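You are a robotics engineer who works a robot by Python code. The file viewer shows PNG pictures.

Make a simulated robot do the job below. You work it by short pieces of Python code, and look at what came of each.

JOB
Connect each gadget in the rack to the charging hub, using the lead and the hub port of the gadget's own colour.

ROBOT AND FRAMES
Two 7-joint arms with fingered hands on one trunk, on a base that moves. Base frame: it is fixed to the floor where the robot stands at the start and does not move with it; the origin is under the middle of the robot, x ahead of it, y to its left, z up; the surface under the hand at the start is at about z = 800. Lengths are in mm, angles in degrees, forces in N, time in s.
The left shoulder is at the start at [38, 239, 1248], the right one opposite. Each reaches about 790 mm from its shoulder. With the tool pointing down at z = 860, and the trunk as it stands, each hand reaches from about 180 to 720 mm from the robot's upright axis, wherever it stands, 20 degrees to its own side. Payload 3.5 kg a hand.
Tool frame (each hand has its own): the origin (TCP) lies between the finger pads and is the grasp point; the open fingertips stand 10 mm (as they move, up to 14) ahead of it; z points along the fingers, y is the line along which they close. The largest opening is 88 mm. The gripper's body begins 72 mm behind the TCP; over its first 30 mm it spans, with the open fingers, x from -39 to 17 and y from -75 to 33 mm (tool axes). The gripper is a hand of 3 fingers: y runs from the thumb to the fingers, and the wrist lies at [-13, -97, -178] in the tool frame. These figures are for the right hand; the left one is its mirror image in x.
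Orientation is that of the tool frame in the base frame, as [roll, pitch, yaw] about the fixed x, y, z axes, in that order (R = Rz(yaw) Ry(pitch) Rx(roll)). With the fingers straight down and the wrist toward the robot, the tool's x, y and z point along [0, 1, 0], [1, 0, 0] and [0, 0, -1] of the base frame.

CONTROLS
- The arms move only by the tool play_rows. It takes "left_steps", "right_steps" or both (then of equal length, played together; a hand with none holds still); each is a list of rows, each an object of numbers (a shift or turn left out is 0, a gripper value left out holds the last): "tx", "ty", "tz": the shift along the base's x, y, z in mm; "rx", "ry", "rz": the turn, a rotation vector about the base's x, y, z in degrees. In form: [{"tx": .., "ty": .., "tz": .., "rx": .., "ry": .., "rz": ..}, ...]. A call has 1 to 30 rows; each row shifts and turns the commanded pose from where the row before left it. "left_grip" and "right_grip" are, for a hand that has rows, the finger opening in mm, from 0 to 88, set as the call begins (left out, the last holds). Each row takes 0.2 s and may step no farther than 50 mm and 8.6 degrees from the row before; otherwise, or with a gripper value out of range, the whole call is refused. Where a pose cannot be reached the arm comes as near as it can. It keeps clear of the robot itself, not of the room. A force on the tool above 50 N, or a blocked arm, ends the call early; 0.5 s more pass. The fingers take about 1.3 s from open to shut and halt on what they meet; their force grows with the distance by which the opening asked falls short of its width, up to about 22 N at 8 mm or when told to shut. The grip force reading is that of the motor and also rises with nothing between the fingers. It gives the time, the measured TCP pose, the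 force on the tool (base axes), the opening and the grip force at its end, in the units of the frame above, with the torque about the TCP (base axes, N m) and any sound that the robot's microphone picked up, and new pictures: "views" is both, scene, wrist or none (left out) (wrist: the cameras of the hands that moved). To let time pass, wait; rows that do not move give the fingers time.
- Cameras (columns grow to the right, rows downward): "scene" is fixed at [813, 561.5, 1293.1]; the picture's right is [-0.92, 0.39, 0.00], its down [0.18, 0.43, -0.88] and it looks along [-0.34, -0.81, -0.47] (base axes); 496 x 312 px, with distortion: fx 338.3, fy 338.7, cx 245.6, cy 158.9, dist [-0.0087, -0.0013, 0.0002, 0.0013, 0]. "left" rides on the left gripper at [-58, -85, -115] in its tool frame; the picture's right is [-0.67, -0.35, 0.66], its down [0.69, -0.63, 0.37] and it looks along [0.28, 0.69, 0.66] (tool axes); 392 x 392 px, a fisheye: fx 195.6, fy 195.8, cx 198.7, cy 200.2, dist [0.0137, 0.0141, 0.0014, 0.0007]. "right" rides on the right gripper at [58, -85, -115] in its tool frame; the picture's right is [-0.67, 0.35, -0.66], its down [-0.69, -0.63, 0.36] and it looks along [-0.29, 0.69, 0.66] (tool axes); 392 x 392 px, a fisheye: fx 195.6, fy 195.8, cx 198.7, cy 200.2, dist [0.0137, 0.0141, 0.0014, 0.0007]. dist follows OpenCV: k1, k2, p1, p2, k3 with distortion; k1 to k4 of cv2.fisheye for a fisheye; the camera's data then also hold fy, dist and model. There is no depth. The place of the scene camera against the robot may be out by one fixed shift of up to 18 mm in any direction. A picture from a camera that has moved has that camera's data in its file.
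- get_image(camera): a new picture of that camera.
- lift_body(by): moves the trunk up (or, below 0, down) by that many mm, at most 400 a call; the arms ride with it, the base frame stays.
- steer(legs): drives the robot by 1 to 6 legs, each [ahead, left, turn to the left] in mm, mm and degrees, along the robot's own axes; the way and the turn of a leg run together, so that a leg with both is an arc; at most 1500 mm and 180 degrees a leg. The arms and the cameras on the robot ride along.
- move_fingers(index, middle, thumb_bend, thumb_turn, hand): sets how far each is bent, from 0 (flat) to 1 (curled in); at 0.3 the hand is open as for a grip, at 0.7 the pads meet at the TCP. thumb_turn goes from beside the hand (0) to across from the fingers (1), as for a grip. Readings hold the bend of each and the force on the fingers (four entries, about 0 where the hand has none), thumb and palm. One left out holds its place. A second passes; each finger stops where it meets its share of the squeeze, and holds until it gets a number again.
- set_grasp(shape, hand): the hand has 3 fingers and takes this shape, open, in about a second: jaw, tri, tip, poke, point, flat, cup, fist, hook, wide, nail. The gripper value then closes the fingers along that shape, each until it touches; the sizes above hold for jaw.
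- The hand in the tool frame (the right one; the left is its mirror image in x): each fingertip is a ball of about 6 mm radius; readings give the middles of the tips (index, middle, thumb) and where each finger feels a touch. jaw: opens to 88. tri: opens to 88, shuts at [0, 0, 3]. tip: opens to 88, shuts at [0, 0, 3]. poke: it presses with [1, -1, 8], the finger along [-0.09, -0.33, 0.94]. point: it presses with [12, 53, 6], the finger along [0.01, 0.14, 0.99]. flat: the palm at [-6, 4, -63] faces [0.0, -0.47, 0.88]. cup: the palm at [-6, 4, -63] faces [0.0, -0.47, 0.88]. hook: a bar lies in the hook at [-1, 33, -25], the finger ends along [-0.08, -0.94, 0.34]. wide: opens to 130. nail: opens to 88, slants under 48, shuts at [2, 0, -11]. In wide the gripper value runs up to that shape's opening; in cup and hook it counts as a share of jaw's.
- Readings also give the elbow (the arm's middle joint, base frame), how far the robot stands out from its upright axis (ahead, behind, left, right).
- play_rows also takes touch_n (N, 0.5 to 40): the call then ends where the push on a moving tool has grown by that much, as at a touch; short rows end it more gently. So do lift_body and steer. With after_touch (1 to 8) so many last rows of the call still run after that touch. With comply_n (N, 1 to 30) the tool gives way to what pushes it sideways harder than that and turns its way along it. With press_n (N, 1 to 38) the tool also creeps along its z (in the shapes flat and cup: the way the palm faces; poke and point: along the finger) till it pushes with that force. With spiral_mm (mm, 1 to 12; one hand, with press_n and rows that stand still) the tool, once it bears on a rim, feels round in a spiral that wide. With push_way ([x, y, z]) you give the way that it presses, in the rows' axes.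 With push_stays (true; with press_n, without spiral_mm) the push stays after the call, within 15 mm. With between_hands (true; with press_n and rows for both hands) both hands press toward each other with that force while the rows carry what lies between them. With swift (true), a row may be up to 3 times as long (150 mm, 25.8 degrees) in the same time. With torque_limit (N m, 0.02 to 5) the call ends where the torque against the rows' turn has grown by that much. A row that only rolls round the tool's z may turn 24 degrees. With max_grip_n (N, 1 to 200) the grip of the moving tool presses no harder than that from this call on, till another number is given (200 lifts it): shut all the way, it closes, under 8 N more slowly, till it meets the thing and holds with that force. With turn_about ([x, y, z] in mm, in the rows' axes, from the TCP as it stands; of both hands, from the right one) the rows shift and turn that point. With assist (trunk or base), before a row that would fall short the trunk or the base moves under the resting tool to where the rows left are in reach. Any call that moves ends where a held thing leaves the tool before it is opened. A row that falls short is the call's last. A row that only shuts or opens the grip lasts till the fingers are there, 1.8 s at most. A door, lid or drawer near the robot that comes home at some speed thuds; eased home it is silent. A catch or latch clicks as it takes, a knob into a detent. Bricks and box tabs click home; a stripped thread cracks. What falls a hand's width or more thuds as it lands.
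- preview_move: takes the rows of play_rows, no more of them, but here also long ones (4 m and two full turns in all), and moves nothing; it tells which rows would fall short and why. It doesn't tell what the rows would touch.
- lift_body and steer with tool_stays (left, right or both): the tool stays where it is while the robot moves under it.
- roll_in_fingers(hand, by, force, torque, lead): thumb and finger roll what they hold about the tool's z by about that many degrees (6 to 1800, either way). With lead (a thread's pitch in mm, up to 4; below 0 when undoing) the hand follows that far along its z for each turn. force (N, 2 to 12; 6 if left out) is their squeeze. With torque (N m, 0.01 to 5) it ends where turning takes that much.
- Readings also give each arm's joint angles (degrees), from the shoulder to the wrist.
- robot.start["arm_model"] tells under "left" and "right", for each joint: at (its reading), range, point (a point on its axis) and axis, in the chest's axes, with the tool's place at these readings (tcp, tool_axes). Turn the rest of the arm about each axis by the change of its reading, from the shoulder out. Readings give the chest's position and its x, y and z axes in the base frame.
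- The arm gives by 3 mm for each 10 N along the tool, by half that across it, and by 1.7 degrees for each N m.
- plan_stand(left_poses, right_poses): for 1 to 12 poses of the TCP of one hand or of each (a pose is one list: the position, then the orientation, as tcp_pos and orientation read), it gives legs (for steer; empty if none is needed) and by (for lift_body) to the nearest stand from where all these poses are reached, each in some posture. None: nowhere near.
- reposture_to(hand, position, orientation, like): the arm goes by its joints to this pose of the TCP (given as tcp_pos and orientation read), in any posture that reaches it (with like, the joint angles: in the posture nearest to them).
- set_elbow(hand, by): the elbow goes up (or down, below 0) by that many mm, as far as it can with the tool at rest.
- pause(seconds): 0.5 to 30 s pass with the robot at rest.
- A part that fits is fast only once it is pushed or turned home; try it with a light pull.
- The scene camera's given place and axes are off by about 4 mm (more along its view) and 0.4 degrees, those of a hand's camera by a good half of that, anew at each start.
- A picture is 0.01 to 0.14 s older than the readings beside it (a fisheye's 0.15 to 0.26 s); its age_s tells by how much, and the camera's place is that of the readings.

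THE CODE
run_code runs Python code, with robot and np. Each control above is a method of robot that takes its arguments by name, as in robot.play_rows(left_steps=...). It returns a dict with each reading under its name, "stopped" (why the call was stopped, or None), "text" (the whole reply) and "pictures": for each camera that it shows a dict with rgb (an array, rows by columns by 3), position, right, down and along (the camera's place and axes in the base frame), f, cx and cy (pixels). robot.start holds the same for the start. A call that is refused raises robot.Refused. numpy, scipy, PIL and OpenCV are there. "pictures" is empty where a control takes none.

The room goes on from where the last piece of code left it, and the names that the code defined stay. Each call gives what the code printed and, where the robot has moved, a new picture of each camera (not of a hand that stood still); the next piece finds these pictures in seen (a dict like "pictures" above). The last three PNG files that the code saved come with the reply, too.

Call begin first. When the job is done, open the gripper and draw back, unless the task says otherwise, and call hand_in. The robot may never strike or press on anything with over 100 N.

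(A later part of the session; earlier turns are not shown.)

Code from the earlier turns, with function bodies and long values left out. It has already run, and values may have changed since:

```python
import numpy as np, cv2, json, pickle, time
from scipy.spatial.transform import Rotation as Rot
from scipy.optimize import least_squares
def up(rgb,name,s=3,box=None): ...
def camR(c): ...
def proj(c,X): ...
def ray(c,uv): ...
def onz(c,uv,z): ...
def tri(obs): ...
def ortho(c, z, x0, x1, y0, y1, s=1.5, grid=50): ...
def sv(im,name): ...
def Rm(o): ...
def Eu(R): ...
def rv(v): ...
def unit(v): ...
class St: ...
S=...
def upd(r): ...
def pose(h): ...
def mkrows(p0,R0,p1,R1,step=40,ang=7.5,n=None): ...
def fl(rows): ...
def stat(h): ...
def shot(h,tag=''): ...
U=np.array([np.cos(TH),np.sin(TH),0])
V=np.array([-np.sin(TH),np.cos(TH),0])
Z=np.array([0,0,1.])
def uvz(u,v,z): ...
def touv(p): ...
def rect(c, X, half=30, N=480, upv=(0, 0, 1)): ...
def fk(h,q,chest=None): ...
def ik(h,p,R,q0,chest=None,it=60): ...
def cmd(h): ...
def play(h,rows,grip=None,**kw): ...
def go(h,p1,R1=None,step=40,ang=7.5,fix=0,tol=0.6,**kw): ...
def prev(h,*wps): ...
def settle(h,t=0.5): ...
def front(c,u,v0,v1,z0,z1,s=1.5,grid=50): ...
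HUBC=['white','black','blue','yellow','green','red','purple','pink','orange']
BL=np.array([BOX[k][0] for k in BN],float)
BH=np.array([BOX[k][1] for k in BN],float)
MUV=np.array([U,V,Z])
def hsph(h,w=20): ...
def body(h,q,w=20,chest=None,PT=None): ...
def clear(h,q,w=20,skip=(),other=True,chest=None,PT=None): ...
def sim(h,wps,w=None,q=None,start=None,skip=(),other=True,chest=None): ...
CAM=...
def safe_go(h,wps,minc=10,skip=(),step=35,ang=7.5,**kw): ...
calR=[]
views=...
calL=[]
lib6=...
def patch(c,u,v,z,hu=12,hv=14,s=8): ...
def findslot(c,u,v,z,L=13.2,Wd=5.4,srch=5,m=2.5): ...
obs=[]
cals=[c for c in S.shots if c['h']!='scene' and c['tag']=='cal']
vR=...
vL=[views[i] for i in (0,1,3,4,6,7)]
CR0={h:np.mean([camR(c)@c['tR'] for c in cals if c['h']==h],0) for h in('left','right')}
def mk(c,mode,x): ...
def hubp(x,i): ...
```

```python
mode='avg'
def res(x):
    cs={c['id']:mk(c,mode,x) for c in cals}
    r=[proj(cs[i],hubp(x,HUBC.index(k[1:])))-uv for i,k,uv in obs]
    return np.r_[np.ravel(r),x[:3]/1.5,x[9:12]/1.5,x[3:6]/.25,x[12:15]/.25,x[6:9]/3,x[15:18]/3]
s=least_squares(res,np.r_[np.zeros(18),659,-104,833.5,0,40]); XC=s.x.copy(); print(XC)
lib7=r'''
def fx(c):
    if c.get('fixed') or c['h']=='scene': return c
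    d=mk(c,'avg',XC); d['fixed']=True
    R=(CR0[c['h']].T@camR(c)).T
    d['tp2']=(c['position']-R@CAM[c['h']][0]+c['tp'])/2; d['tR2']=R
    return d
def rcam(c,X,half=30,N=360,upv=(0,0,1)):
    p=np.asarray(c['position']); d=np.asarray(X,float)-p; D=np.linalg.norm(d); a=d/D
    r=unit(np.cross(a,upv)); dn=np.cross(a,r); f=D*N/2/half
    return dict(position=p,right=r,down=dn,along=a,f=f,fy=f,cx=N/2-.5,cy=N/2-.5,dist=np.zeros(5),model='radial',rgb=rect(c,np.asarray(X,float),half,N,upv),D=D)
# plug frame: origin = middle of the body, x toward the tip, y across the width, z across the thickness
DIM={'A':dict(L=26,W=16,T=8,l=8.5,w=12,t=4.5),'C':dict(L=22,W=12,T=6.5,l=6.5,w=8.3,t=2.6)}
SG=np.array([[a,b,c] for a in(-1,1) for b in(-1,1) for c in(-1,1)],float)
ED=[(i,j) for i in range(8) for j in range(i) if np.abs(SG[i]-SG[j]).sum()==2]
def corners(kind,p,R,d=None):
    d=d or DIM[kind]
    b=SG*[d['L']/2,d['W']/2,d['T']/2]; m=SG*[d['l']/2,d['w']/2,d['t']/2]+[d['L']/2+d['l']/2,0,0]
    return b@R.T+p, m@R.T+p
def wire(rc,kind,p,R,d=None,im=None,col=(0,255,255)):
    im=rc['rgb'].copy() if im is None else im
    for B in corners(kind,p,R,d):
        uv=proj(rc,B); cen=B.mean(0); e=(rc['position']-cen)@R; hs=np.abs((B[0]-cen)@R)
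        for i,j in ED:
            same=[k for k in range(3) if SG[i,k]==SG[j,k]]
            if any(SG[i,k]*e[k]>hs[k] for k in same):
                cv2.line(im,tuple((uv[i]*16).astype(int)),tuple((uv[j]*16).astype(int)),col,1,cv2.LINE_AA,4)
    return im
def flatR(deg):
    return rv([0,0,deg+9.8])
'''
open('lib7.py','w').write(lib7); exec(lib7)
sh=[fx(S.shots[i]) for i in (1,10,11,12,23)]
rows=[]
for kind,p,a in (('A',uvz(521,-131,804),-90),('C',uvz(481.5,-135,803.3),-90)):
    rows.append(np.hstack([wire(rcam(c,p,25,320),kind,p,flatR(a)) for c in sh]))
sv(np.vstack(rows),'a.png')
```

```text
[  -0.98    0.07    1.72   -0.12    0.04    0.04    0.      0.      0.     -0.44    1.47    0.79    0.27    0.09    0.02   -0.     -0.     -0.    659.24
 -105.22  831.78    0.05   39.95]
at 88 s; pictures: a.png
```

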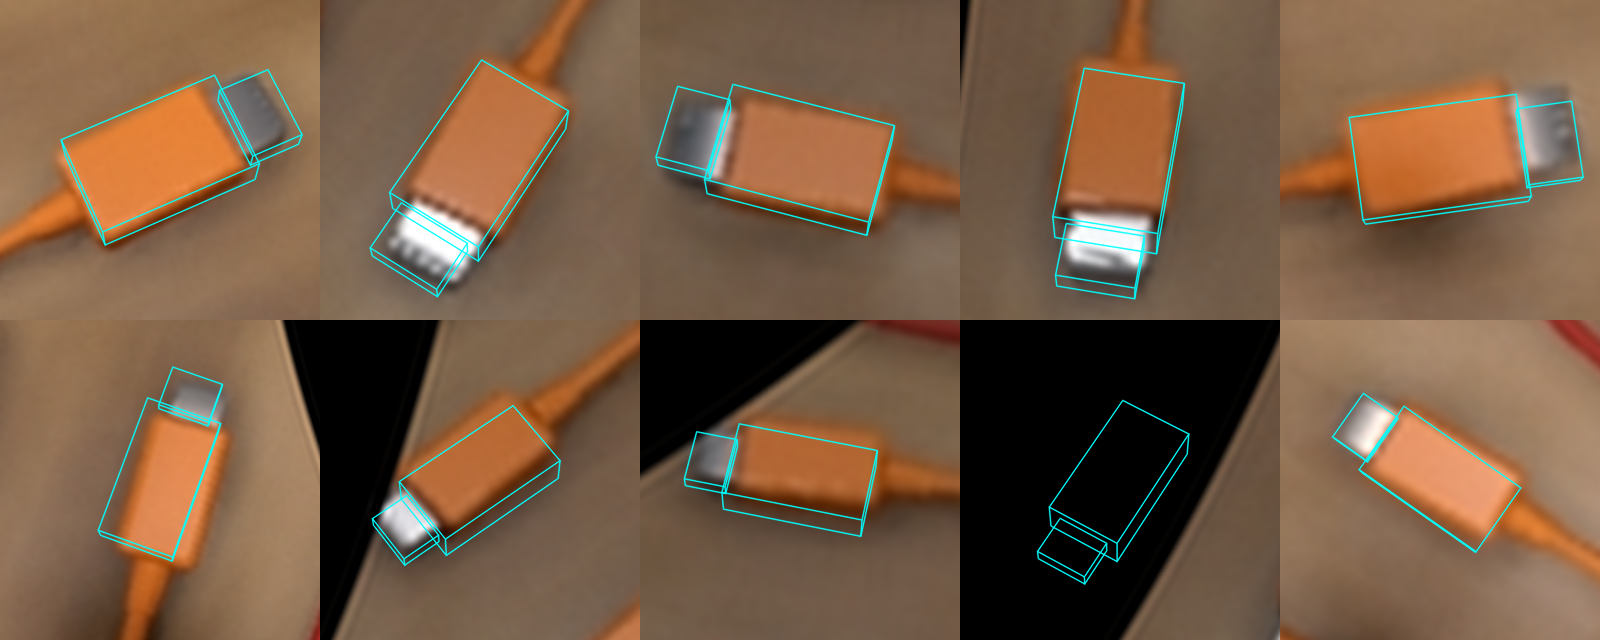

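```python
lib8=r'''
FACES=[(k,sg,[i for i in range(8) if SG[i,k]==sg]) for k in range(3) for sg in(-1,1)]
def _poly(im,uv,val,ss):
    q=np.round(((uv+.5)*ss-.5)*16).astype(np.int32); cv2.fillConvexPoly(im,cv2.convexHull(q),int(val),cv2.LINE_8,4)
_a=np.linspace(0,2*np.pi,10,endpoint=False)
def render(rc,kind,p,R,d=None,ss=5,sig=1.2,balls=None):
    d=d or DIM[kind]; N=rc['rgb'].shape[0]; im=np.zeros((N*ss,N*ss),np.uint8)
    B,M=corners(kind,p,R,d); e=(rc['position']-p)@R
    rel=np.vstack([np.c_[np.full(10,-d['L']/2),2.9*np.cos(_a),2.9*np.sin(_a)],np.c_[np.full(10,-d['L']/2-10),1.9*np.cos(_a),1.9*np.sin(_a)]])@R.T+p
    def box(Bx,base):
        uv=proj(rc,Bx); cen=Bx.mean(0); ee=(rc['position']-cen)@R; hs=np.abs((Bx[0]-cen)@R)
        for k,sg,idx in FACES:
            if sg*ee[k]>hs[k]: _poly(im,uv[idx],base+k,ss)
    parts=[lambda:_poly(im,proj(rc,rel),7,ss),lambda:box(B,1),lambda:box(M,4)]
    if e[0]<-d['L']/2: order=(2,1,0)
    elif e[0]>d['L']/2: order=(0,1,2)
    else: order=(0,2,1)
    for o in order: parts[o]()
    out=[]
    for k in range(1,8):
        m=cv2.resize((im==k).astype(np.uint8)*255,(N,N),interpolation=cv2.INTER_AREA).astype(np.float32)/255
        out.append(cv2.GaussianBlur(m,(0,0),sig))
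    return np.stack(out,-1)
def prep(c,p,half=26,N=104):
    rc=rcam(c,p,half,N,(0.01,0.02,1)); rc['I']=rc['rgb'].astype(np.float32)
    rc['sig']=max(0.7,0.5*rc['D']/195*N/2/half); rc['ppm']=N/2/half; rc['src']=c
    g=(np.arange(N)+.5-N/2)/N*2*half
    a=unit(p-rc['position']); Q=p+g[None,:,None]*rc['right']+g[:,None,None]*rc['down']; uv=proj(c,Q)
    rc['valid']=(uv.min(-1)>1)&(uv.max(-1)<390)&(np.hypot(uv[...,0]-c['cx'],uv[...,1]-c['cy'])<210)
    return rc
def basis(rc,cov):
    N=cov.shape[0]; t=np.clip(cov.sum(-1),0,1); g=np.linspace(-1,1,N); x,y=np.meshgrid(g,g); b=1-t
    s1=cv2.GaussianBlur(t,(0,0),2.5*rc['ppm'])
    return np.concatenate([cov,np.stack([b,b*x,b*y,b*x*y,b*x*x,b*y*y,b*s1,b*s1*x,b*s1*y,cov[...,2]*x,cov[...,2]*y],-1)],-1)
def fitplug(cs,kind,p,R,free=(0,1,5),dims=(),voff=0.7,iters=8,masks=None,prior=None,verbose=False,poses=None,band=3.5,blur0=2.0):
    # free: 0..2 shifts along plug axes, 3..5 turns about plug axes.  poses: per view (P,T) if the plug is given in a tool frame
    d=dict(DIM[kind]); n=len(cs); p=np.array(p,float); R=R.copy(); p00,R00=p.copy(),R.copy()
    W2=lambda i,p,R:(p,R) if poses is None else (poses[i][0]+poses[i][1]@p,poses[i][1]@R)
    rcs=[prep(c,W2(i,p,R)[0]+W2(i,p,R)[1][:,0]*1) for i,c in enumerate(cs)]; off=np.zeros((n,2))
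    vo=np.ones(n)*voff
    if masks:
        for rc,m in zip(rcs,masks):
            if m is not None: rc['valid']&=m(rc)
    npar=len(free)+len(dims)
    def app(p,R,d,k,h):
        d=dict(d)
        if k<len(free):
            f=free[k]
            if f<3: p=p+R[:,f]*h
            else: R=R@rv(np.eye(3)[f-3]*h*3)
        else: d[dims[k-len(free)]]+=h
        return p,R,d
    for it in range(iters):
        H=np.zeros((npar+2*n,)*2); g=np.zeros(npar+2*n); sc=[]
        for i,rc in enumerate(rcs):
            ex=blur0*rc['ppm']*max(0,1-it/(iters*.5)); sig=np.hypot(rc['sig'],ex)
            I=cv2.GaussianBlur(rc['I'],(0,0),ex) if ex>.3 else rc['I']
            def rn(p,R,d,o):
                pw,Rw=W2(i,p,R); return render(rc,kind,pw+o[0]*rc['right']+o[1]*rc['down'],Rw,d,sig=sig)
            cov=rn(p,R,d,off[i]); t=(cov.sum(-1)>.5).astype(np.uint8)
            sel=(cv2.distanceTransform(1-t,cv2.DIST_L2,3)<band*rc['ppm']+ex)&rc['valid']
            if (sel&(t>0)).sum()<100: sc.append(-1); continue
            A=basis(rc,cov)[sel]; Y=I[sel]; w=np.ones(len(Y))
            for _ in range(3):
                Aw=A*w[:,None]; C=np.linalg.solve(Aw.T@A+.02*np.eye(A.shape[1]),Aw.T@Y); r=Y-A@C; e2=(r**2).sum(1); s2=max(np.median(e2)*6,150); w=1/(1+e2/s2)
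            sc.append(float(np.sqrt(np.mean(e2))))
            J=[]
            for k in range(npar): J.append((basis(rc,rn(*app(p,R,d,k,.35),off[i]))[sel]-basis(rc,rn(*app(p,R,d,k,-.35),off[i]))[sel])@C/.7)
            for k in range(2):
                o=np.eye(2)[k]*.35; J.append((basis(rc,rn(p,R,d,off[i]+o))[sel]-basis(rc,rn(p,R,d,off[i]-o))[sel])@C/.7)
            Aw=A*w[:,None]; Pm=np.linalg.solve(Aw.T@A+.02*np.eye(A.shape[1]),Aw.T)
            J=np.array([(j-A@(Pm@j)).ravel() for j in J]).T; ww=np.repeat(w,3)/(s2*12)
            idx=list(range(npar))+[npar+2*i,npar+2*i+1]
            H[np.ix_(idx,idx)]+=J.T@(J*ww[:,None]); g[idx]+=J.T@(r.ravel()*ww)
        pr=np.r_[np.full(npar,1/10.**2),np.repeat(1/vo**2,2)]; cur=np.zeros(npar+2*n); cur[npar:]=off.ravel()
        if prior is not None:
            dv=np.r_[(p-p00)@R,Rot.from_matrix(R00.T@R).as_rotvec(degrees=True)/3]
            for k,f in enumerate(free): pr[k]=1/(prior[f]/(3 if f>2 else 1))**2; cur[k]=dv[f]
        Hh=H+np.diag(pr); dx=np.linalg.solve(Hh,g-pr*cur); m=np.abs(dx).max()
        if m>2.5: dx*=2.5/m
        for k in range(npar): p,R,d=app(p,R,d,k,dx[k])
        off+=dx[npar:].reshape(n,2)
        if verbose: print(it,dx[:npar],np.round(sc,1))
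    sd=np.sqrt(np.diag(np.linalg.inv(Hh)))[:npar]*[3 if (k<len(free) and free[k]>2) else 1 for k in range(npar)]
    ims=[]
    for i,(c,rc) in enumerate(zip(cs,rcs)):
        pw,Rw=W2(i,p,R); pw=pw+off[i,0]*rc['right']+off[i,1]*rc['down']
        ims.append(wire(rcam(c,pw+Rw[:,0]*2,26,260,(0.01,0.02,1)),kind,pw,Rw,d))
    return dict(p=p,R=R,d=d,off=off,sc=np.round(sc,1),sd=sd,im=np.hstack(ims),step=m)
'''
open('lib8.py','w').write(lib8); exec(lib8)
t0=time.time()
sh=[fx(S.shots[i]) for i in (0,1,10,11,12,23)]
fa=fitplug(sh,'A',uvz(521,-130,805),flatR(-90),free=(0,1,2,4,5),dims=('L','W','T','l','w'),iters=10); print(touv(fa['p']),Eu(fa['R']),fa['d'],fa['off'].round(1).tolist(),fa['sc'],fa['sd'],time.time()-t0)
fc=fitplug(sh,'C',uvz(481,-134,804),flatR(-90),free=(0,1,2,4,5),dims=('L','W','T','l','w'),iters=10); print(touv(fc['p']),Eu(fc['R']),fc['d'],fc['off'].round(1).tolist(),fc['sc'],fc['sd'])
sv(np.vstack([fa['im'],fc['im']]),'a.png')
```

```text
[ 521.21 -129.72  805.18] [  0.03   0.94 -75.98] {'L': np.float64(24.54701010451702), 'W': np.float64(15.105058787400912), 'T': np.float64(8.180784730283646), 'l': np.float64(7.23777277912453), 'w': np.float64(11.904731623934888), 't': 4.5} [[-0.2, -0.4], [0.0, 1.0], [0.4, 0.3], [0.2, 0.6], [-0.5, -0.0], [0.5, -1.0]] [14.7 17.1 19.5 20.  18.  17.6] [0.28 0.28 0.5  0.59 0.15 0.14 0.1  0.34 0.12 0.1 ] 14.321634292602539
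[ 479.58 -134.73  802.52] [ -0.31   4.02 -76.29] {'L': np.float64(21.45529994319967), 'W': np.float64(11.229511922354549), 'T': np.float64(5.225342833819492), 'l': np.float64(5.215770486805498), 'w': np.float64(8.041199329529999), 't': 2.6} [[-0.2, -0.1], [0.4, 0.6], [0.2, -0.8], [0.4, -0.6], [0.0, 0.0], [-0.7, 0.5]] [15.1 17.9 16.6 12.6 -1.  17. ] [0.28 0.3  0.5  0.81 0.2  0.18 0.1  0.42 0.18 0.14]
at 88 s; pictures: a.png
```

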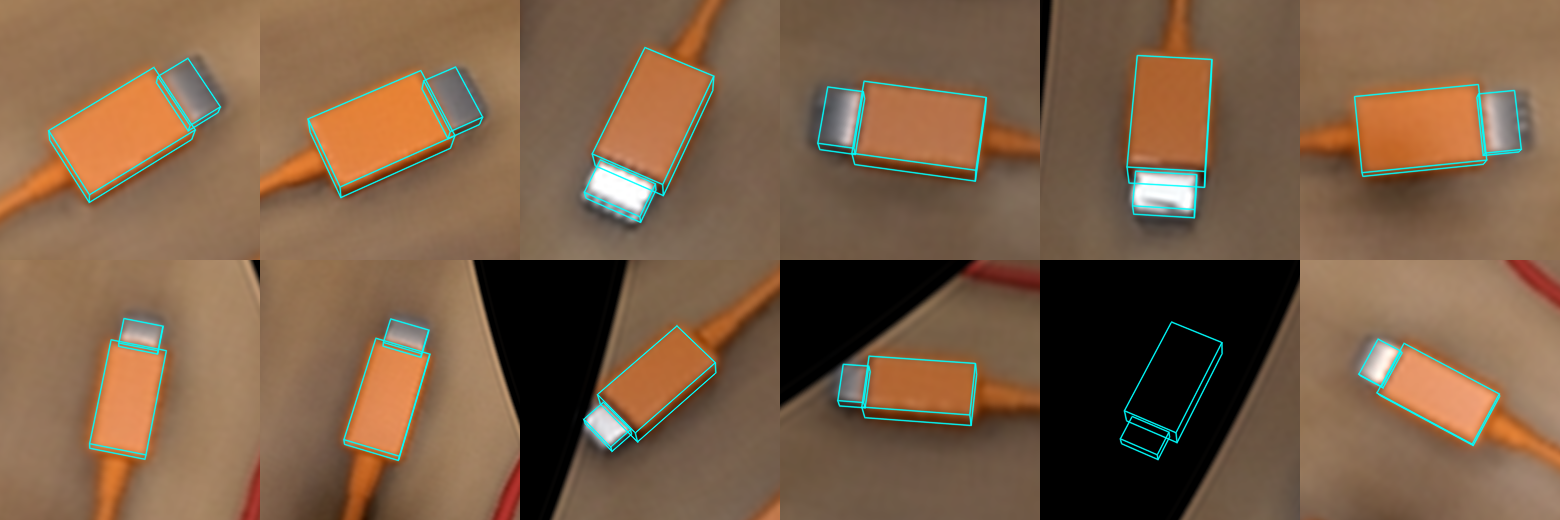

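```python
lib9=r'''
DIM={'A':dict(L=24.8,W=15.4,T=8,l=8,w=12,t=4.5),'C':dict(L=21.6,W=11.4,T=6,l=6,w=8.2,t=2.6)}
HUB={k:hubp(XC,i) for i,k in enumerate(HUBC)}
def dirv(deg): return U*np.cos(np.radians(deg))+V*np.sin(np.radians(deg))
def Rpick(h,deg,th=45,s=1):
    a=dirv(deg); t=np.radians(th); z=-Z*np.cos(t)+a*np.sin(t); x=(a*np.cos(t)+Z*np.sin(t))*s*(1 if h=='right' else -1)
    return np.array([x,np.cross(z,x),z]).T
def Rins(h,th=45,s=1):
    t=np.radians(th); z=U*np.cos(t)-Z*np.sin(t); x=(-Z*np.cos(t)-U*np.sin(t))*s*(1 if h=='right' else -1)
    return np.array([x,np.cross(z,x),z]).T
def headof(R): return np.degrees(np.arctan2(R[:,0]@V,R[:,0]@U))
PL={'whiteA':(383,-35,95),'whiteC':(425,-37,95),'redA':(400,70,92),'redC':(440,73,92),'greenA':(566,80,90),'greenC':(607,84,90),'orangeA':(521,-130,-86),'orangeC':(480,-135,-86),'pinkA':(568,-253,-20),'pinkC':(556,-292,-20),'purpleA':(470,-515,-108),'purpleC':(430,-503,-108),'yellowA':(605,-390,-3),'yellowC':(608,-428,-3),'blackA':(655,-550,-45),'blackC':(625,-575,-45),'blueA':(572,-583,0),'blueC':(577,-625,0)}
'''
open('lib9.py','w').write(lib9); exec(lib9)
print(safe_go('left',[(uvz(540,0,1000),Rm([180,0,90])),(uvz(520,230,1060),Rm([180,0,100]))],minc=30))
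wps=[(uvz(480,-200,1000),Rm([180,0,100])),(uvz(400,-60,900),Rpick('right',95)),(uvz(383,-35,807),Rpick('right',95)),(uvz(420,-35,900),Rpick('right',95)),(uvz(640,-105,900),Rins('right')),(uvz(659,-105,846),Rins('right'))]
q=None;st=None
for v in wps:
    q,e,w=sim('right',[v],q=q,start=st,skip=('tipI','tipT')); st=v; print(np.round(q),e,w,touv(fk('right',q)[2][3]))
print(prev('right',*wps))
```

```text
True
[  46.   66.  -52.  136.   68. -100.  107.] 0.1 (89.7, 'fore1.00', 'bar') [ 281.35 -481.62 1172.59]
[ 14.  51. -53. 128.  25. -43.  99.] 0.0 (80.0, 'fore1.00', 'bar') [ 179.35 -454.45 1042.72]
[  8.  39. -57. 112.  11. -31.  93.] 0.0 (2.1, 'f1', 'table') [ 149.09 -411.67  998.21]
[ 18.  45. -54. 124.  27. -47.  99.] 0.0 (25.3, 'f1', 'table') [ 202.01 -431.89 1029.36]
[ 70.  49. -95.  89.   9. -12.  24.] 0.0 (64.1, 'f1', 'hub') [ 374.71 -391.82 1191.02]
[ 63.  41. -92.  75.   2.  -4.  21.] 0.0 (10.1, 'f1', 'hub') [ 372.77 -366.77 1144.01]
every row is in reach
right fingertips at the last pose, as now bent (base frame): [[669.0, 22.0, 842.0], [646.0, 0.0, 879.0], [673.0, -9.0, 843.0]]
at 91 s; pictures: scene, left
```

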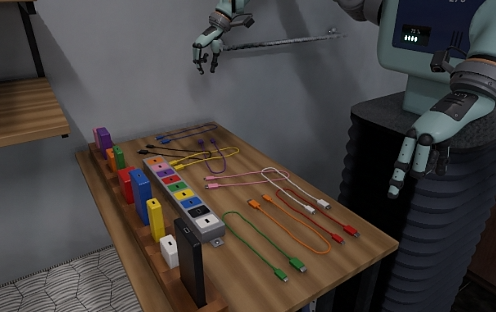

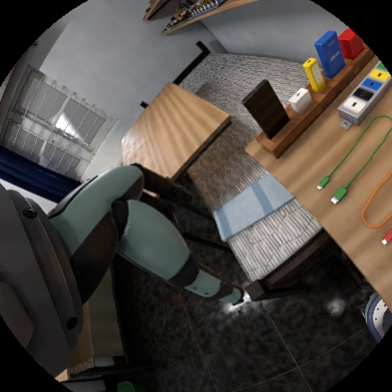

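```python
play('right',[{'tx':0}]*3,grip=27)
print(safe_go('right',wps[:2],minc=20))
settle('right',.6); c1=fx(shot('right'))
print(safe_go('right',[(uvz(395,-55,840),Rpick('right',95))],minc=15))
settle('right',.6); c2=fx(shot('right')); stat('right'); print(S.r['right_fingertips'])
f=fitplug([c1,c2,fx(S.shots[11])],'A',uvz(383,-35,805),flatR(95),free=(0,1,5)); print(touv(f['p']),headof(f['R']),f['sc'],f['off'].round(1).tolist())
sv(f['im'],'a.png')
```

```text
True
True
right p [398.4  12.5 839.4] o [179.8 -44.6 104.9] F [ 0.1 -0.3 -0.2] w 24.1 g 0.1 q [ 10  46 -56 118  16 -34  96] el [ 236 -404 1020] stop None
[[0.6, 18.4, 3.7], [-8.5, -2.1, -39.8], [-0.5, -19.6, 2.4]]
[381.25 -38.44 805.  ] 93.32916708698838 [38.3 46.4 23.1] [[-0.0, 0.3], [-0.6, -2.1], [-1.9, -0.4]]
at 98 s; pictures: scene, right, a.png
```

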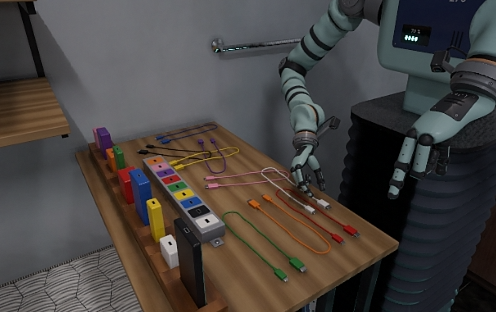

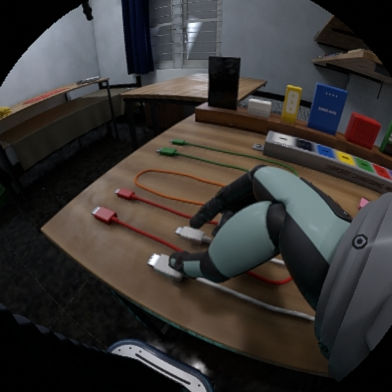

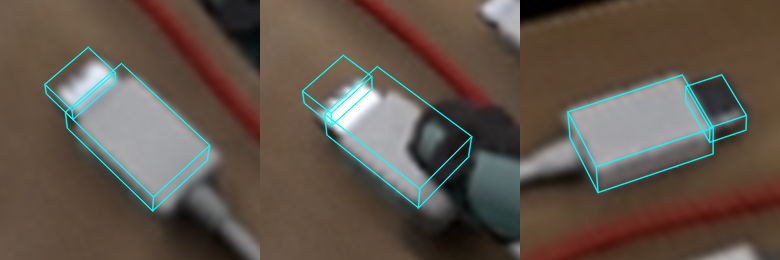

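```python
lib10=r'''
def snap(h,t=0.6):
    if t: settle(h,t)
    c=fx(shot(h)); c['tips']={k:np.array(S.r[k+'_fingertips']) for k in('left','right')}; c['poses']={k:pose(k) for k in('left','right')}
    c['poses'][h]=(c['tp2'],c['tR2']); S.shots[c['id']]=c
    return c
def fcaps(h,tips):
    I,M,T=np.array(tips,float); sx=1 if h=='right' else -1
    T2=T+[0,-7,-17]; T3=np.array([0,T[1]*.6-19,-45]); I2=I+[1*sx,8,-15]; I3=np.array([3*sx,I[1]*.6+25,-30])
    return [(T,T2,7),(T2,T3,9.5),(T3,np.array([0,-30,-70.]),19),(I,I2,7),(I2,I3,8),(I3,np.array([4*sx,34,-70.]),10),(M,M+[0,5,15],8),(M+[0,5,15],np.array([-9*sx,34,-25]),8)]
def fmask(c,h,mar=1.5):
    P,T=c['poses'][h]; caps=fcaps(h,c['tips'][h])
    def m(rc):
        N=rc['rgb'].shape[0]; im=np.zeros((N,N),np.uint8)
        for a,b,r in caps:
            for t in np.linspace(0,1,8):
                X=P+T@(a+(b-a)*t); dd=(X-rc['position'])@rc['along']
                if dd<20: continue
                uv=proj(rc,X); cv2.circle(im,(int(uv[0]*16),int(uv[1]*16)),int((r+mar)*rc['f']/dd*16),1,-1,cv2.LINE_8,4)
        return im==0
    return m
'''
open('lib10.py','w').write(lib10); exec(lib10)
c2=snap('right',0.5)
f=fitplug([c1,c2,fx(S.shots[11]),fx(S.shots[23])],'A',uvz(381,-42,805),flatR(93),free=(0,1,5),masks=[None,fmask(c2,'right'),None,None],iters=10); print(touv(f['p']),headof(f['R']),f['sc'],f['off'].round(1).tolist(),f['step'])
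rc=rcam(c2,c2['tp2'],40,260); m=fmask(c2,'right')(rc); im=rc['rgb'].copy(); im[~m]=im[~m]//2+np.array([100,0,0],np.uint8)
sv(np.hstack([f['im'],im]),'a.png')
```

```text
[380.98 -41.62 805.  ] 93.26087143983054 [20.2 18.6 24.2 20.8] [[0.3, -0.1], [0.2, 0.6], [0.6, -1.5], [-0.1, 0.8]] 0.09686506437767343
at 99 s; pictures: scene, a.png
```

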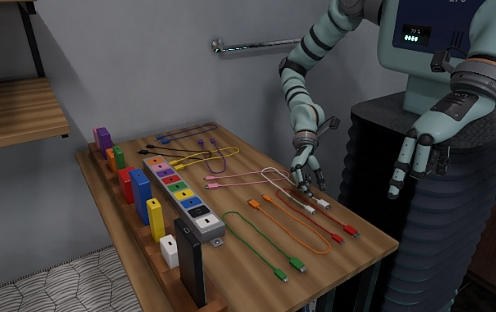

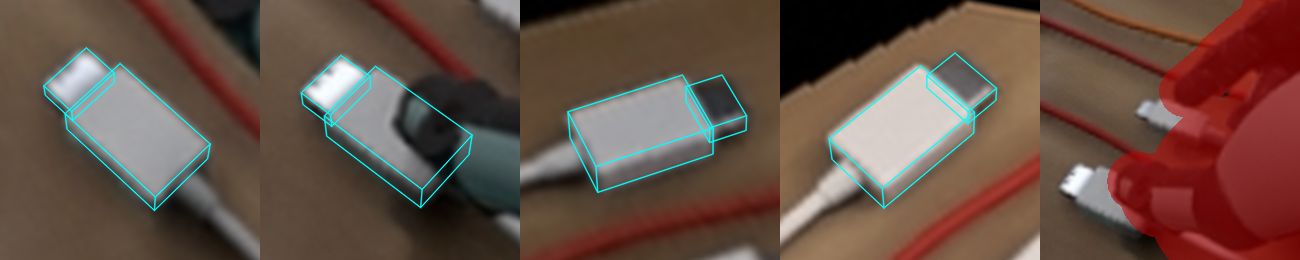

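```python
PIN=np.array([0,-0.6,3.2])
def orthouv(c,z,u0,u1,v0,v1,s=3,grid=20):
    im=patch(c,(u0+u1)/2,(v0+v1)/2,z,(u1-u0)/2,(v1-v0)/2,s)
    for u in np.arange(np.ceil(u0/grid)*grid,u1,grid):
        r=int((u1-u)*s); cv2.putText(im,'%d'%u,(2,r+4),0,.36,(255,255,255),1,cv2.LINE_AA)
        for v in np.arange(np.ceil(v0/grid)*grid,v1,grid): cv2.circle(im,(int((v1-v)*s),r),1,(0,255,255),-1)
    for v in np.arange(np.ceil(v0/grid)*grid,v1,grid): cv2.putText(im,'%d'%v,(int((v1-v)*s)-14,12),0,.36,(255,255,255),1,cv2.LINE_AA)
    return im
pp=f['p'].copy(); hd=headof(f['R']); R=Rpick('right',hd)
play('right',[{'tx':0}]*3,grip=24)
tgt=pp-dirv(hd)*1.0; tgt[2]=820; tgt=tgt-R@PIN
go('right',tgt,R); c3=snap('right'); print('err',touv(c3['tp2']-tgt),S.r['right_fingertips'])
f2=fitplug([c3],'A',pp,f['R'],free=(0,1),masks=[fmask(c3,'right')],voff=.05,iters=6,blur0=1); 
print('plug in tool',R.T@(f2['p']-c3['tp2']), 'lateral',(f2['p']-c3['tp2']-R@PIN)@R[:,1])
sv(np.hstack([orthouv(c1,803,341,428,-85,2,3)[:260,:260],f2['im']]),'a.png')
```

```text
err [-0.05 -0.82 -0.76] [[0.5, 18.3, 3.7], [-8.5, -2.1, -39.8], [0.1, -19.0, 3.1]]
plug in tool [-9.23 -1.12 14.11] lateral -0.5189266588491614
at 101 s; pictures: scene, right, a.png
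```

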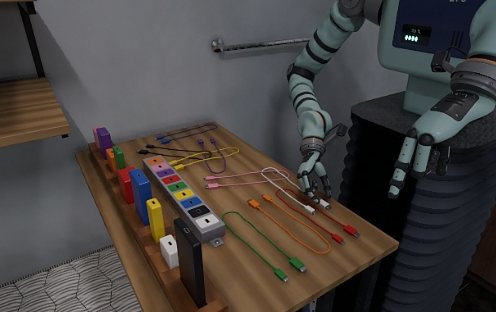

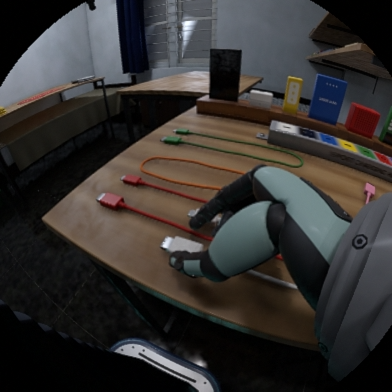

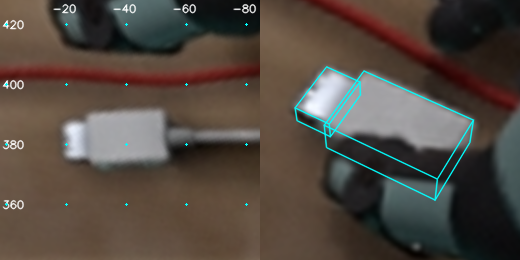

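```python
play('right',[{'tx':0}]*3,grip=20)
d=R[:,1]*-1.0
play('right',[dict(tx=d[0],ty=d[1],tz=-4)])
r=play('right',[dict(tz=-1.5)]*12,touch_n=3); stat('right'); p,Rt=pose('right'); print('ball z',[(p+Rt@np.array(t))[2].round(1) for t in r['right_fingertips']],r['right_finger forces'],r['right_fingertips'])
c4=snap('right'); stat('right'); print(c4['tp2'],S.r['right_finger forces'])
sv(rect(c4,pp,35,420),'a.png')
```

```text
right p [382.8  19.4 810.4] o [179.9 -44.5 103.2] F [0.6 0.2 0.8] w 21.1 g 0.1 q [  5  41 -55 114  10 -32  95] el [ 208 -388 1000] stop stopped in row 7 (right hand): the force on the tool changed by as much as was asked; the commanded pose now lies on the row's line, as far along as the tool got
ball z [np.float64(808.3), np.float64(832.8), np.float64(809.0)] [0.7, 0.1, 0.1, 0.0, 0.7, 0.0] [[-0.2, 15.5, 2.8], [-8.5, -2.1, -39.8], [-0.2, -17.3, 1.7]]
right p [382.9  19.2 810.5] o [179.9 -44.5 103.2] F [ 0.1 -0.2  3.3] w 19.5 g 0.1 q [  5  41 -55 114  10 -32  95] el [ 208 -388 1000] stop None
[383.47  19.37 810.14] [0.0, 0.1, 0.0, 0.0, 2.9, 0.0]
at 105 s; pictures: scene, right, a.png
```

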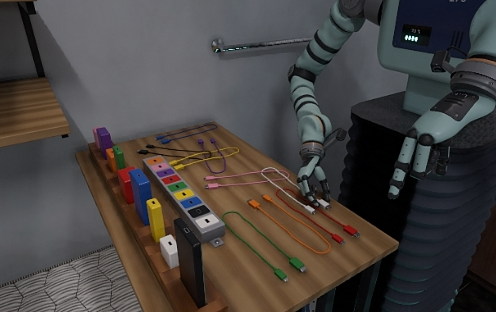

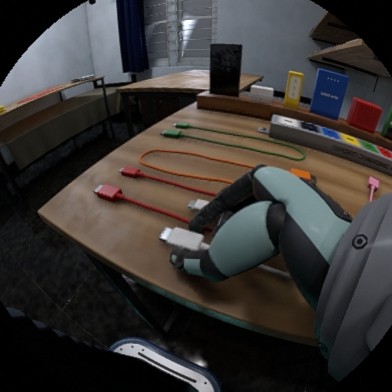

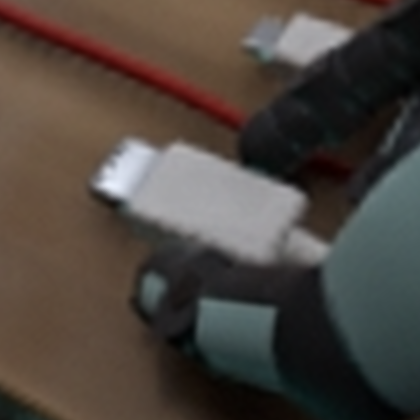

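```python
print([l for l in S.r['text'].split('\n') if 'touch' in l])
r=play('right',[{'tx':0}]*3,grip=0,max_grip_n=10); stat('right'); print(r['right_fingertips'],r['right_finger forces'],[l for l in S.r['text'].split('\n') if 'touch' in l])
c5=snap('right'); stat('right')
r=play('right',[dict(tz=6)]*5); stat('right'); print(r['right_fingertips'],r['right_finger forces'],[l for l in S.r['text'].split('\n') if 'touch' in l])
c6=snap('right')
sv(np.hstack([rect(c,c['tp2']+c['tR2']@PIN,35,420) for c in(c5,c6)]),'a.png')
```

```text
['right_touch: [-, -, [-4.1, -17.4, 9.8]]']
right p [383.1  19.2 810.1] o [179.9 -44.5 103.2] F [ 0.5 -0.4  1. ] w 14.4 g 4.6 q [  5  41 -55 114  10 -32  95] el [ 208 -388 1000] stop None
[[-0.1, 13.6, 2.7], [-6.9, -2.0, -46.2], [1.1, -12.7, 2.1]] [3.8, 0.0, 0.1, 0.0, 4.6, 0.0] ['right_touch: [[0.6, 8.9, 3.7], -, [-0.1, -8.4, 4.1]]']
right p [383.   19.2 810.1] o [179.9 -44.5 103.2] F [ 0.1 -0.4  1. ] w 14.4 g 4.8 q [  5  41 -55 114  10 -32  95] el [ 208 -388 1000] stop None
right p [384.2  19.7 839.3] o [179.9 -44.5 103.2] F [-0.2 -0.6 -0.4] w 14.3 g 4.4 q [  6  43 -54 120  14 -38  96] el [ 214 -396 1008] stop None
[[-0.1, 13.6, 2.7], [-6.9, -3.4, -47.2], [1.1, -12.7, 2.1]] [3.5, 0.0, 0.1, 0.0, 3.5, 0.0] ['right_touch: [[0.4, 9.0, 2.6], -, [1.1, -8.6, 3.4]]']
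at 108 s; pictures: scene, right, a.png
```

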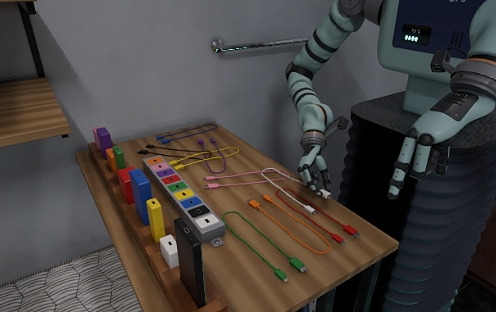

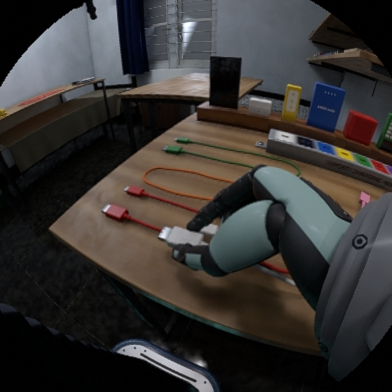

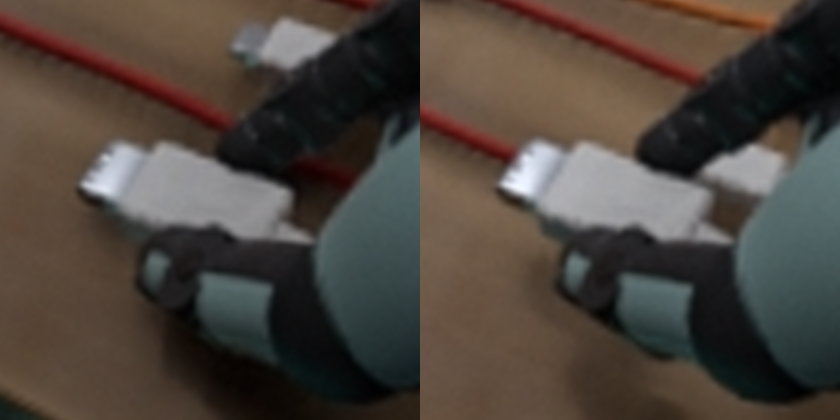

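```python
ims=[]
def touchtxt(): return [l for l in S.r['text'].split('\n') if 'touch' in l]
for g in (18,30,200):
    r=play('right',[{'tx':0}]*5,grip=0,max_grip_n=g); c=snap('right'); r=S.r
    print(g,r['right_width'],r['right_grasp_force'],r['right_fingertips'],r['right_finger forces'],touchtxt())
    ims.append(rect(c,c['tp2']+c['tR2']@PIN,35,360))
sv(np.hstack(ims),'a.png')
```

```text
18 13.7 8.2 [[0.1, 12.8, 2.7], [-7.3, -2.3, -49.0], [1.4, -11.8, 2.5]] [6.8, 0.0, 0.0, 0.0, 6.8, 0.0] ['right_touch: [[0.5, 9.4, 2.8], -, [0.6, -7.9, 1.9]]']
30 13.4 9.7 [[0.3, 11.5, 2.3], [-7.3, -2.3, -49.0], [1.4, -11.8, 2.5]] [8.6, 0.0, 0.0, 0.0, 8.6, 0.1] ['right_touch: [[-0.6, 8.6, 2.9], -, [1.3, -8.1, 1.7]]']
200 13.4 10.0 [[0.3, 11.5, 2.3], [-7.3, -2.3, -49.0], [1.4, -11.8, 2.5]] [8.5, 0.0, 0.0, 0.1, 8.5, 0.0] ['right_touch: [[-0.2, 8.4, 3.0], -, [0.9, -8.1, 2.4]]']
at 113 s; pictures: scene, a.png
```

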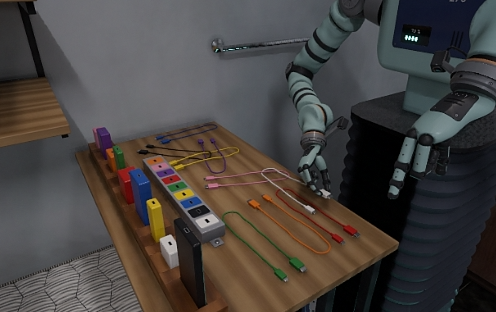

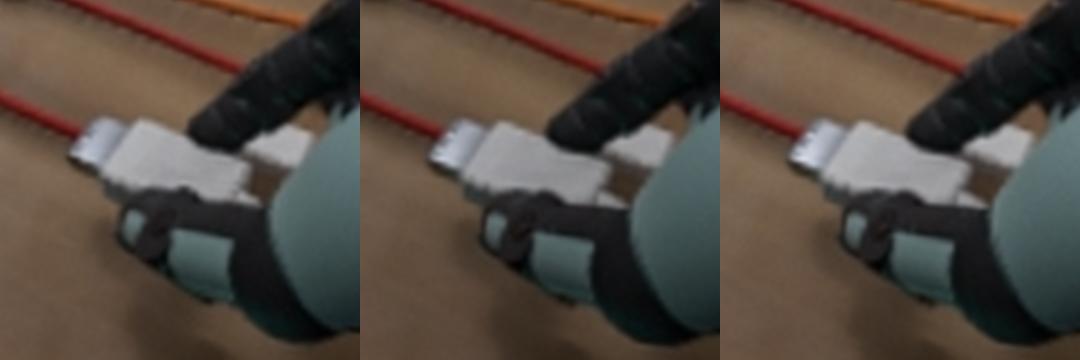

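```python
ok=safe_go('right',[(uvz(420,-60,900),R),(uvz(640,-105,905),Rins('right'))],step=20,ang=5); stat('right'); print(ok,S.r['right_fingertips'],S.r['right_finger forces'],touchtxt())
c=snap('right')
sv(rect(c,c['tp2']+c['tR2']@PIN,35,360),'a.png')
```

```text
right p [651.9   6.8 904.6] o [ 179.6   44.4 -170.6] F [ 0.4 -0.2  0.6] w 13.5 g 9.8 q [ 71  50 -95  90  12 -12  22] el [ 438 -324 1198] stop None
True [[0.3, 11.5, 2.3], [-7.3, -2.3, -49.0], [1.4, -11.8, 2.5]] [9.1, 0.0, 0.0, 0.1, 9.1, 0.0] ['right_touch: [[-0.3, 8.7, 3.2], -, [1.1, -7.4, 2.0]]']
at 120 s; pictures: scene, right, a.png
```

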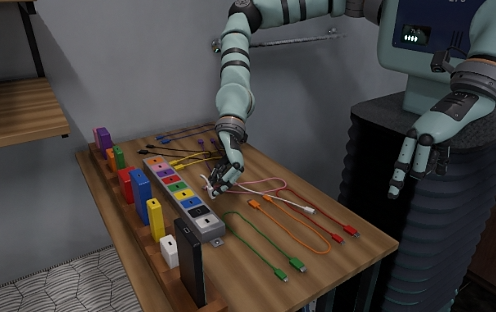

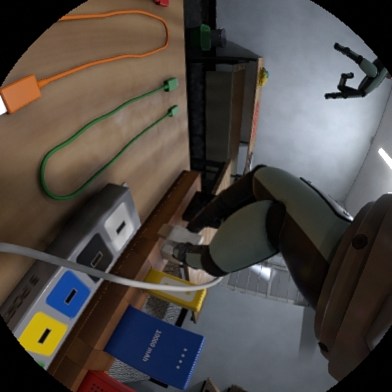

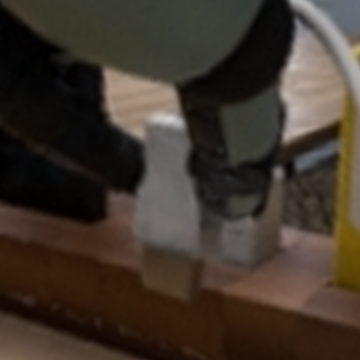

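```python
lib11=r'''
def toolcam(h):
    c=[s for s in S.shots if s['h']==h][0]; o=XC[:9] if h=='left' else XC[9:18]; M=CR0[h]@rv(o[3:6])
    return dict(position=CAM[h][0]+o[:3],right=M[0],down=M[1],along=M[2],f=c['f'],fy=c['fy'],cx=c['cx'],cy=c['cy'],dist=c['dist'],model='fisheye',h=h,fixed=True)
def freepix(h,uv):
    x=uv[0] if h=='left' else 397-uv[0]; y=uv[1]
    if np.hypot(x-198,y-200)>165: return False
    return x>270 or (y<150 and x>90) or (x>225 and y<240)
def findview(h,X,pc,spread=15,n=150,minc=25,seed=0,top=1,extra=None):
    rng=np.random.default_rng(seed); tc=toolcam(h); q0=np.array(S.r[h+'_joint angles']); p0,R0=pose(h); out=[]
    for it in range(n*6):
        uv=rng.uniform(30,362,2)
        if not freepix(h,uv): continue
        d=ray(tc,uv); c=pc+rng.normal(size=3)*spread; a=unit(X-c)
        R=rv(a*rng.uniform(-180,180))@Rot.align_vectors([a],[d])[0].as_matrix(); p=c-R@tc['position']
        ang=np.degrees(Rot.from_matrix(R@R0.T).magnitude())
        if ang>125: continue
        n_,A=hsph(h,S.r[h+'_width']); C=(A[:,:3]@R.T+p)@MUV.T
        D=np.linalg.norm(np.maximum(np.maximum(BL[None]-C[:,None],C[:,None]-BH[None]),0),axis=2)-A[:,3][:,None]
        if D.min()<minc: continue
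        q,e=ik(h,p,R,q0,it=30)
        if e>1 or q[3]<25: continue
        cl=clear(h,q,S.r[h+'_width'],PT=(p,R))
        if cl[0]<minc: continue
        cost=np.abs(q-q0).sum()*.15+ang*.2+np.linalg.norm(c-pc)*.5-min(cl[0],60)*.6+np.hypot(uv[0]-198,uv[1]-200)*.05+(extra(p,R) if extra else 0)
        out.append((cost,p,R,q,cl,uv))
        if len(out)>=n//3: break
    out.sort(key=lambda x:x[0]); return out[:top]
def moveview(h,X,pc,minc=25,via=None,**kw):
    p0,R0=pose(h)
    for cost,p,R,q,cl,uv in findview(h,X,pc,minc=minc,top=8,**kw):
        for wps in ([(p,R)],[(np.r_[p[:2],max(p[2],p0[2])+20],R),(p,R)],[(p0+[0,0,80],R0),(np.r_[p[:2],max(p[2],p0[2])+80],R),(p,R)]):
            q,e,w=sim(h,wps)
            if e<2 and w[0]>=min(minc-5,clear(h,S.r[h+'_joint angles'],S.r[h+'_width'])[0]-3) and prev(h,*wps).startswith('every'):
                ok=safe_go(h,wps,minc=-99); print('view',h,ok,touv(p),w); return ok
    print('no view'); return False
'''
open('lib11.py','w').write(lib11); exec(lib11)
go('right',uvz(659,-105,880)-Rins('right')@PIN,Rins('right'),step=10)
play('left',[{'tx':0}]*3,grip=10)
t0=time.time()
ok=moveview('left',uvz(659,-105,860),uvz(630,30,900)); print(time.time()-t0)
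cl=snap('left'); cr=snap('right',0); stat('left'); stat('right')
X=cr['tp2']+cr['tR2']@PIN-[0,0,15]
sv(np.hstack([rect(cl,X,45,480),rect(cr,X,45,480)]),'a.png')
```

```text
SHORT right 4.1 0.2
view left True [726.85 -43.08 955.94] (31.6, 'palm', 'o:f3')
6.818167686462402
left p [724.5  81.5 954. ] o [106.1 -60.9  73. ] F [ 0.  -0.9  0.8] w 9.2 g 0.0 q [ 62  16 -84  48 -91 -46 127] el [ 331  309 1095] stop None
right p [668.6   7.3 880. ] o [ 179.9   44.8 -170.3] F [-0.5 -0.7  0. ] w 13.5 g 9.5 q [ 69  46 -95  83  10  -8  20] el [ 439 -310 1178] stop None
at 129 s; pictures: scene, right, left, a.png
```

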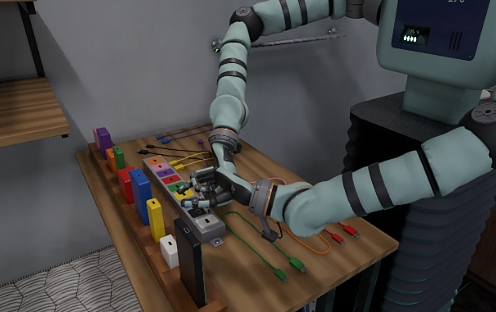

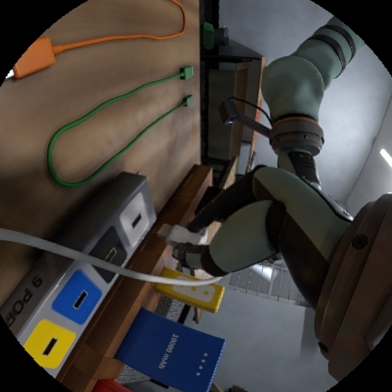

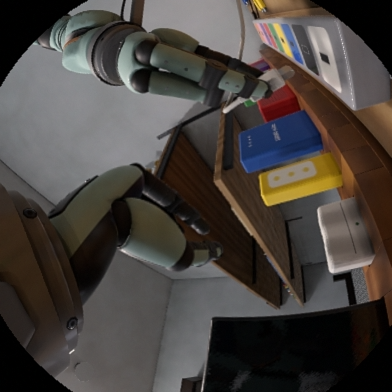

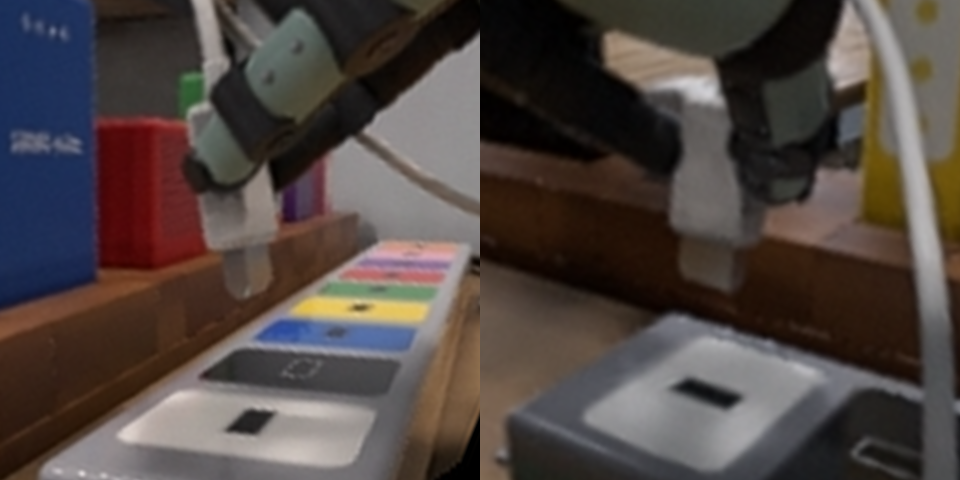

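```python
lib12=r'''
RPORT=np.array([-Z,np.cross(-U,-Z),-U]).T   # x down, z toward the robot
def anchor(c,P,kind):
    # shift the camera so that the port is seen where the map has it
    u,v,z=touv(P); L,Wd=(13.2,5.4) if kind=='A' else (9.4,3.4)
    f=findslot(c,u,v,z,L,Wd,srch=5,m=2.2)
    if f is None or f[2]<0.7: return c,None
    d=P-uvz(f[0],f[1],z); a=unit(P-c['position']); d=d-a*(d@a)
    c=dict(c); c['position']=c['position']+d
    return c,(round(float(np.linalg.norm(d)),1),round(f[2],2))
def tiltof(R):
    Rt=RPORT if R[:,2]@RPORT[:,2]>0 else RPORT@rv([180,0,0])
    return touv(Rot.from_matrix(R@Rt.T).as_rotvec(degrees=True))
def tipof(kind,p,R): return p+R[:,0]*(DIM[kind]['L']/2+DIM[kind]['l'])
'''
open('lib12.py','w').write(lib12); exec(lib12)
a1,i1=anchor(cl,HUB['white'],'A'); a2,i2=anchor(cr,HUB['white'],'A'); print(i1,i2)
# expected in-hand pose
Rt=cr['tR2']; p0=cr['tp2']+Rt@PIN+U*3-Z*1
f=fitplug([a1,a2],'A',p0,RPORT,free=range(6),masks=[fmask(cl,'right',1),fmask(cr,'right',1)],voff=.3,iters=14,prior=[4,4,4,8,8,8],band=2.5,blur0=1.2)
print('tip-port',touv(tipof('A',f['p'],f['R'])-HUB['white']),'tilt',tiltof(f['R']),f['sd'],f['sc'],f['off'].round(1).tolist(),f['step'])
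print('in tool',Rt.T@(f['p']-cr['tp2']))
up(f['im'],'a.png',1.8)
```

```text
None (1.0, 0.96)
tip-port [ 1.01 -0.89 25.82] tilt [-1.88  8.9  -2.25] [0.3  0.5  0.37 1.99 1.05 1.44] [37.5 13.8] [[0.1, 0.1], [0.1, -0.2]] 0.03097258841164493
in tool [-0.41  1.22  4.46]
at 129 s; pictures: a.png
```

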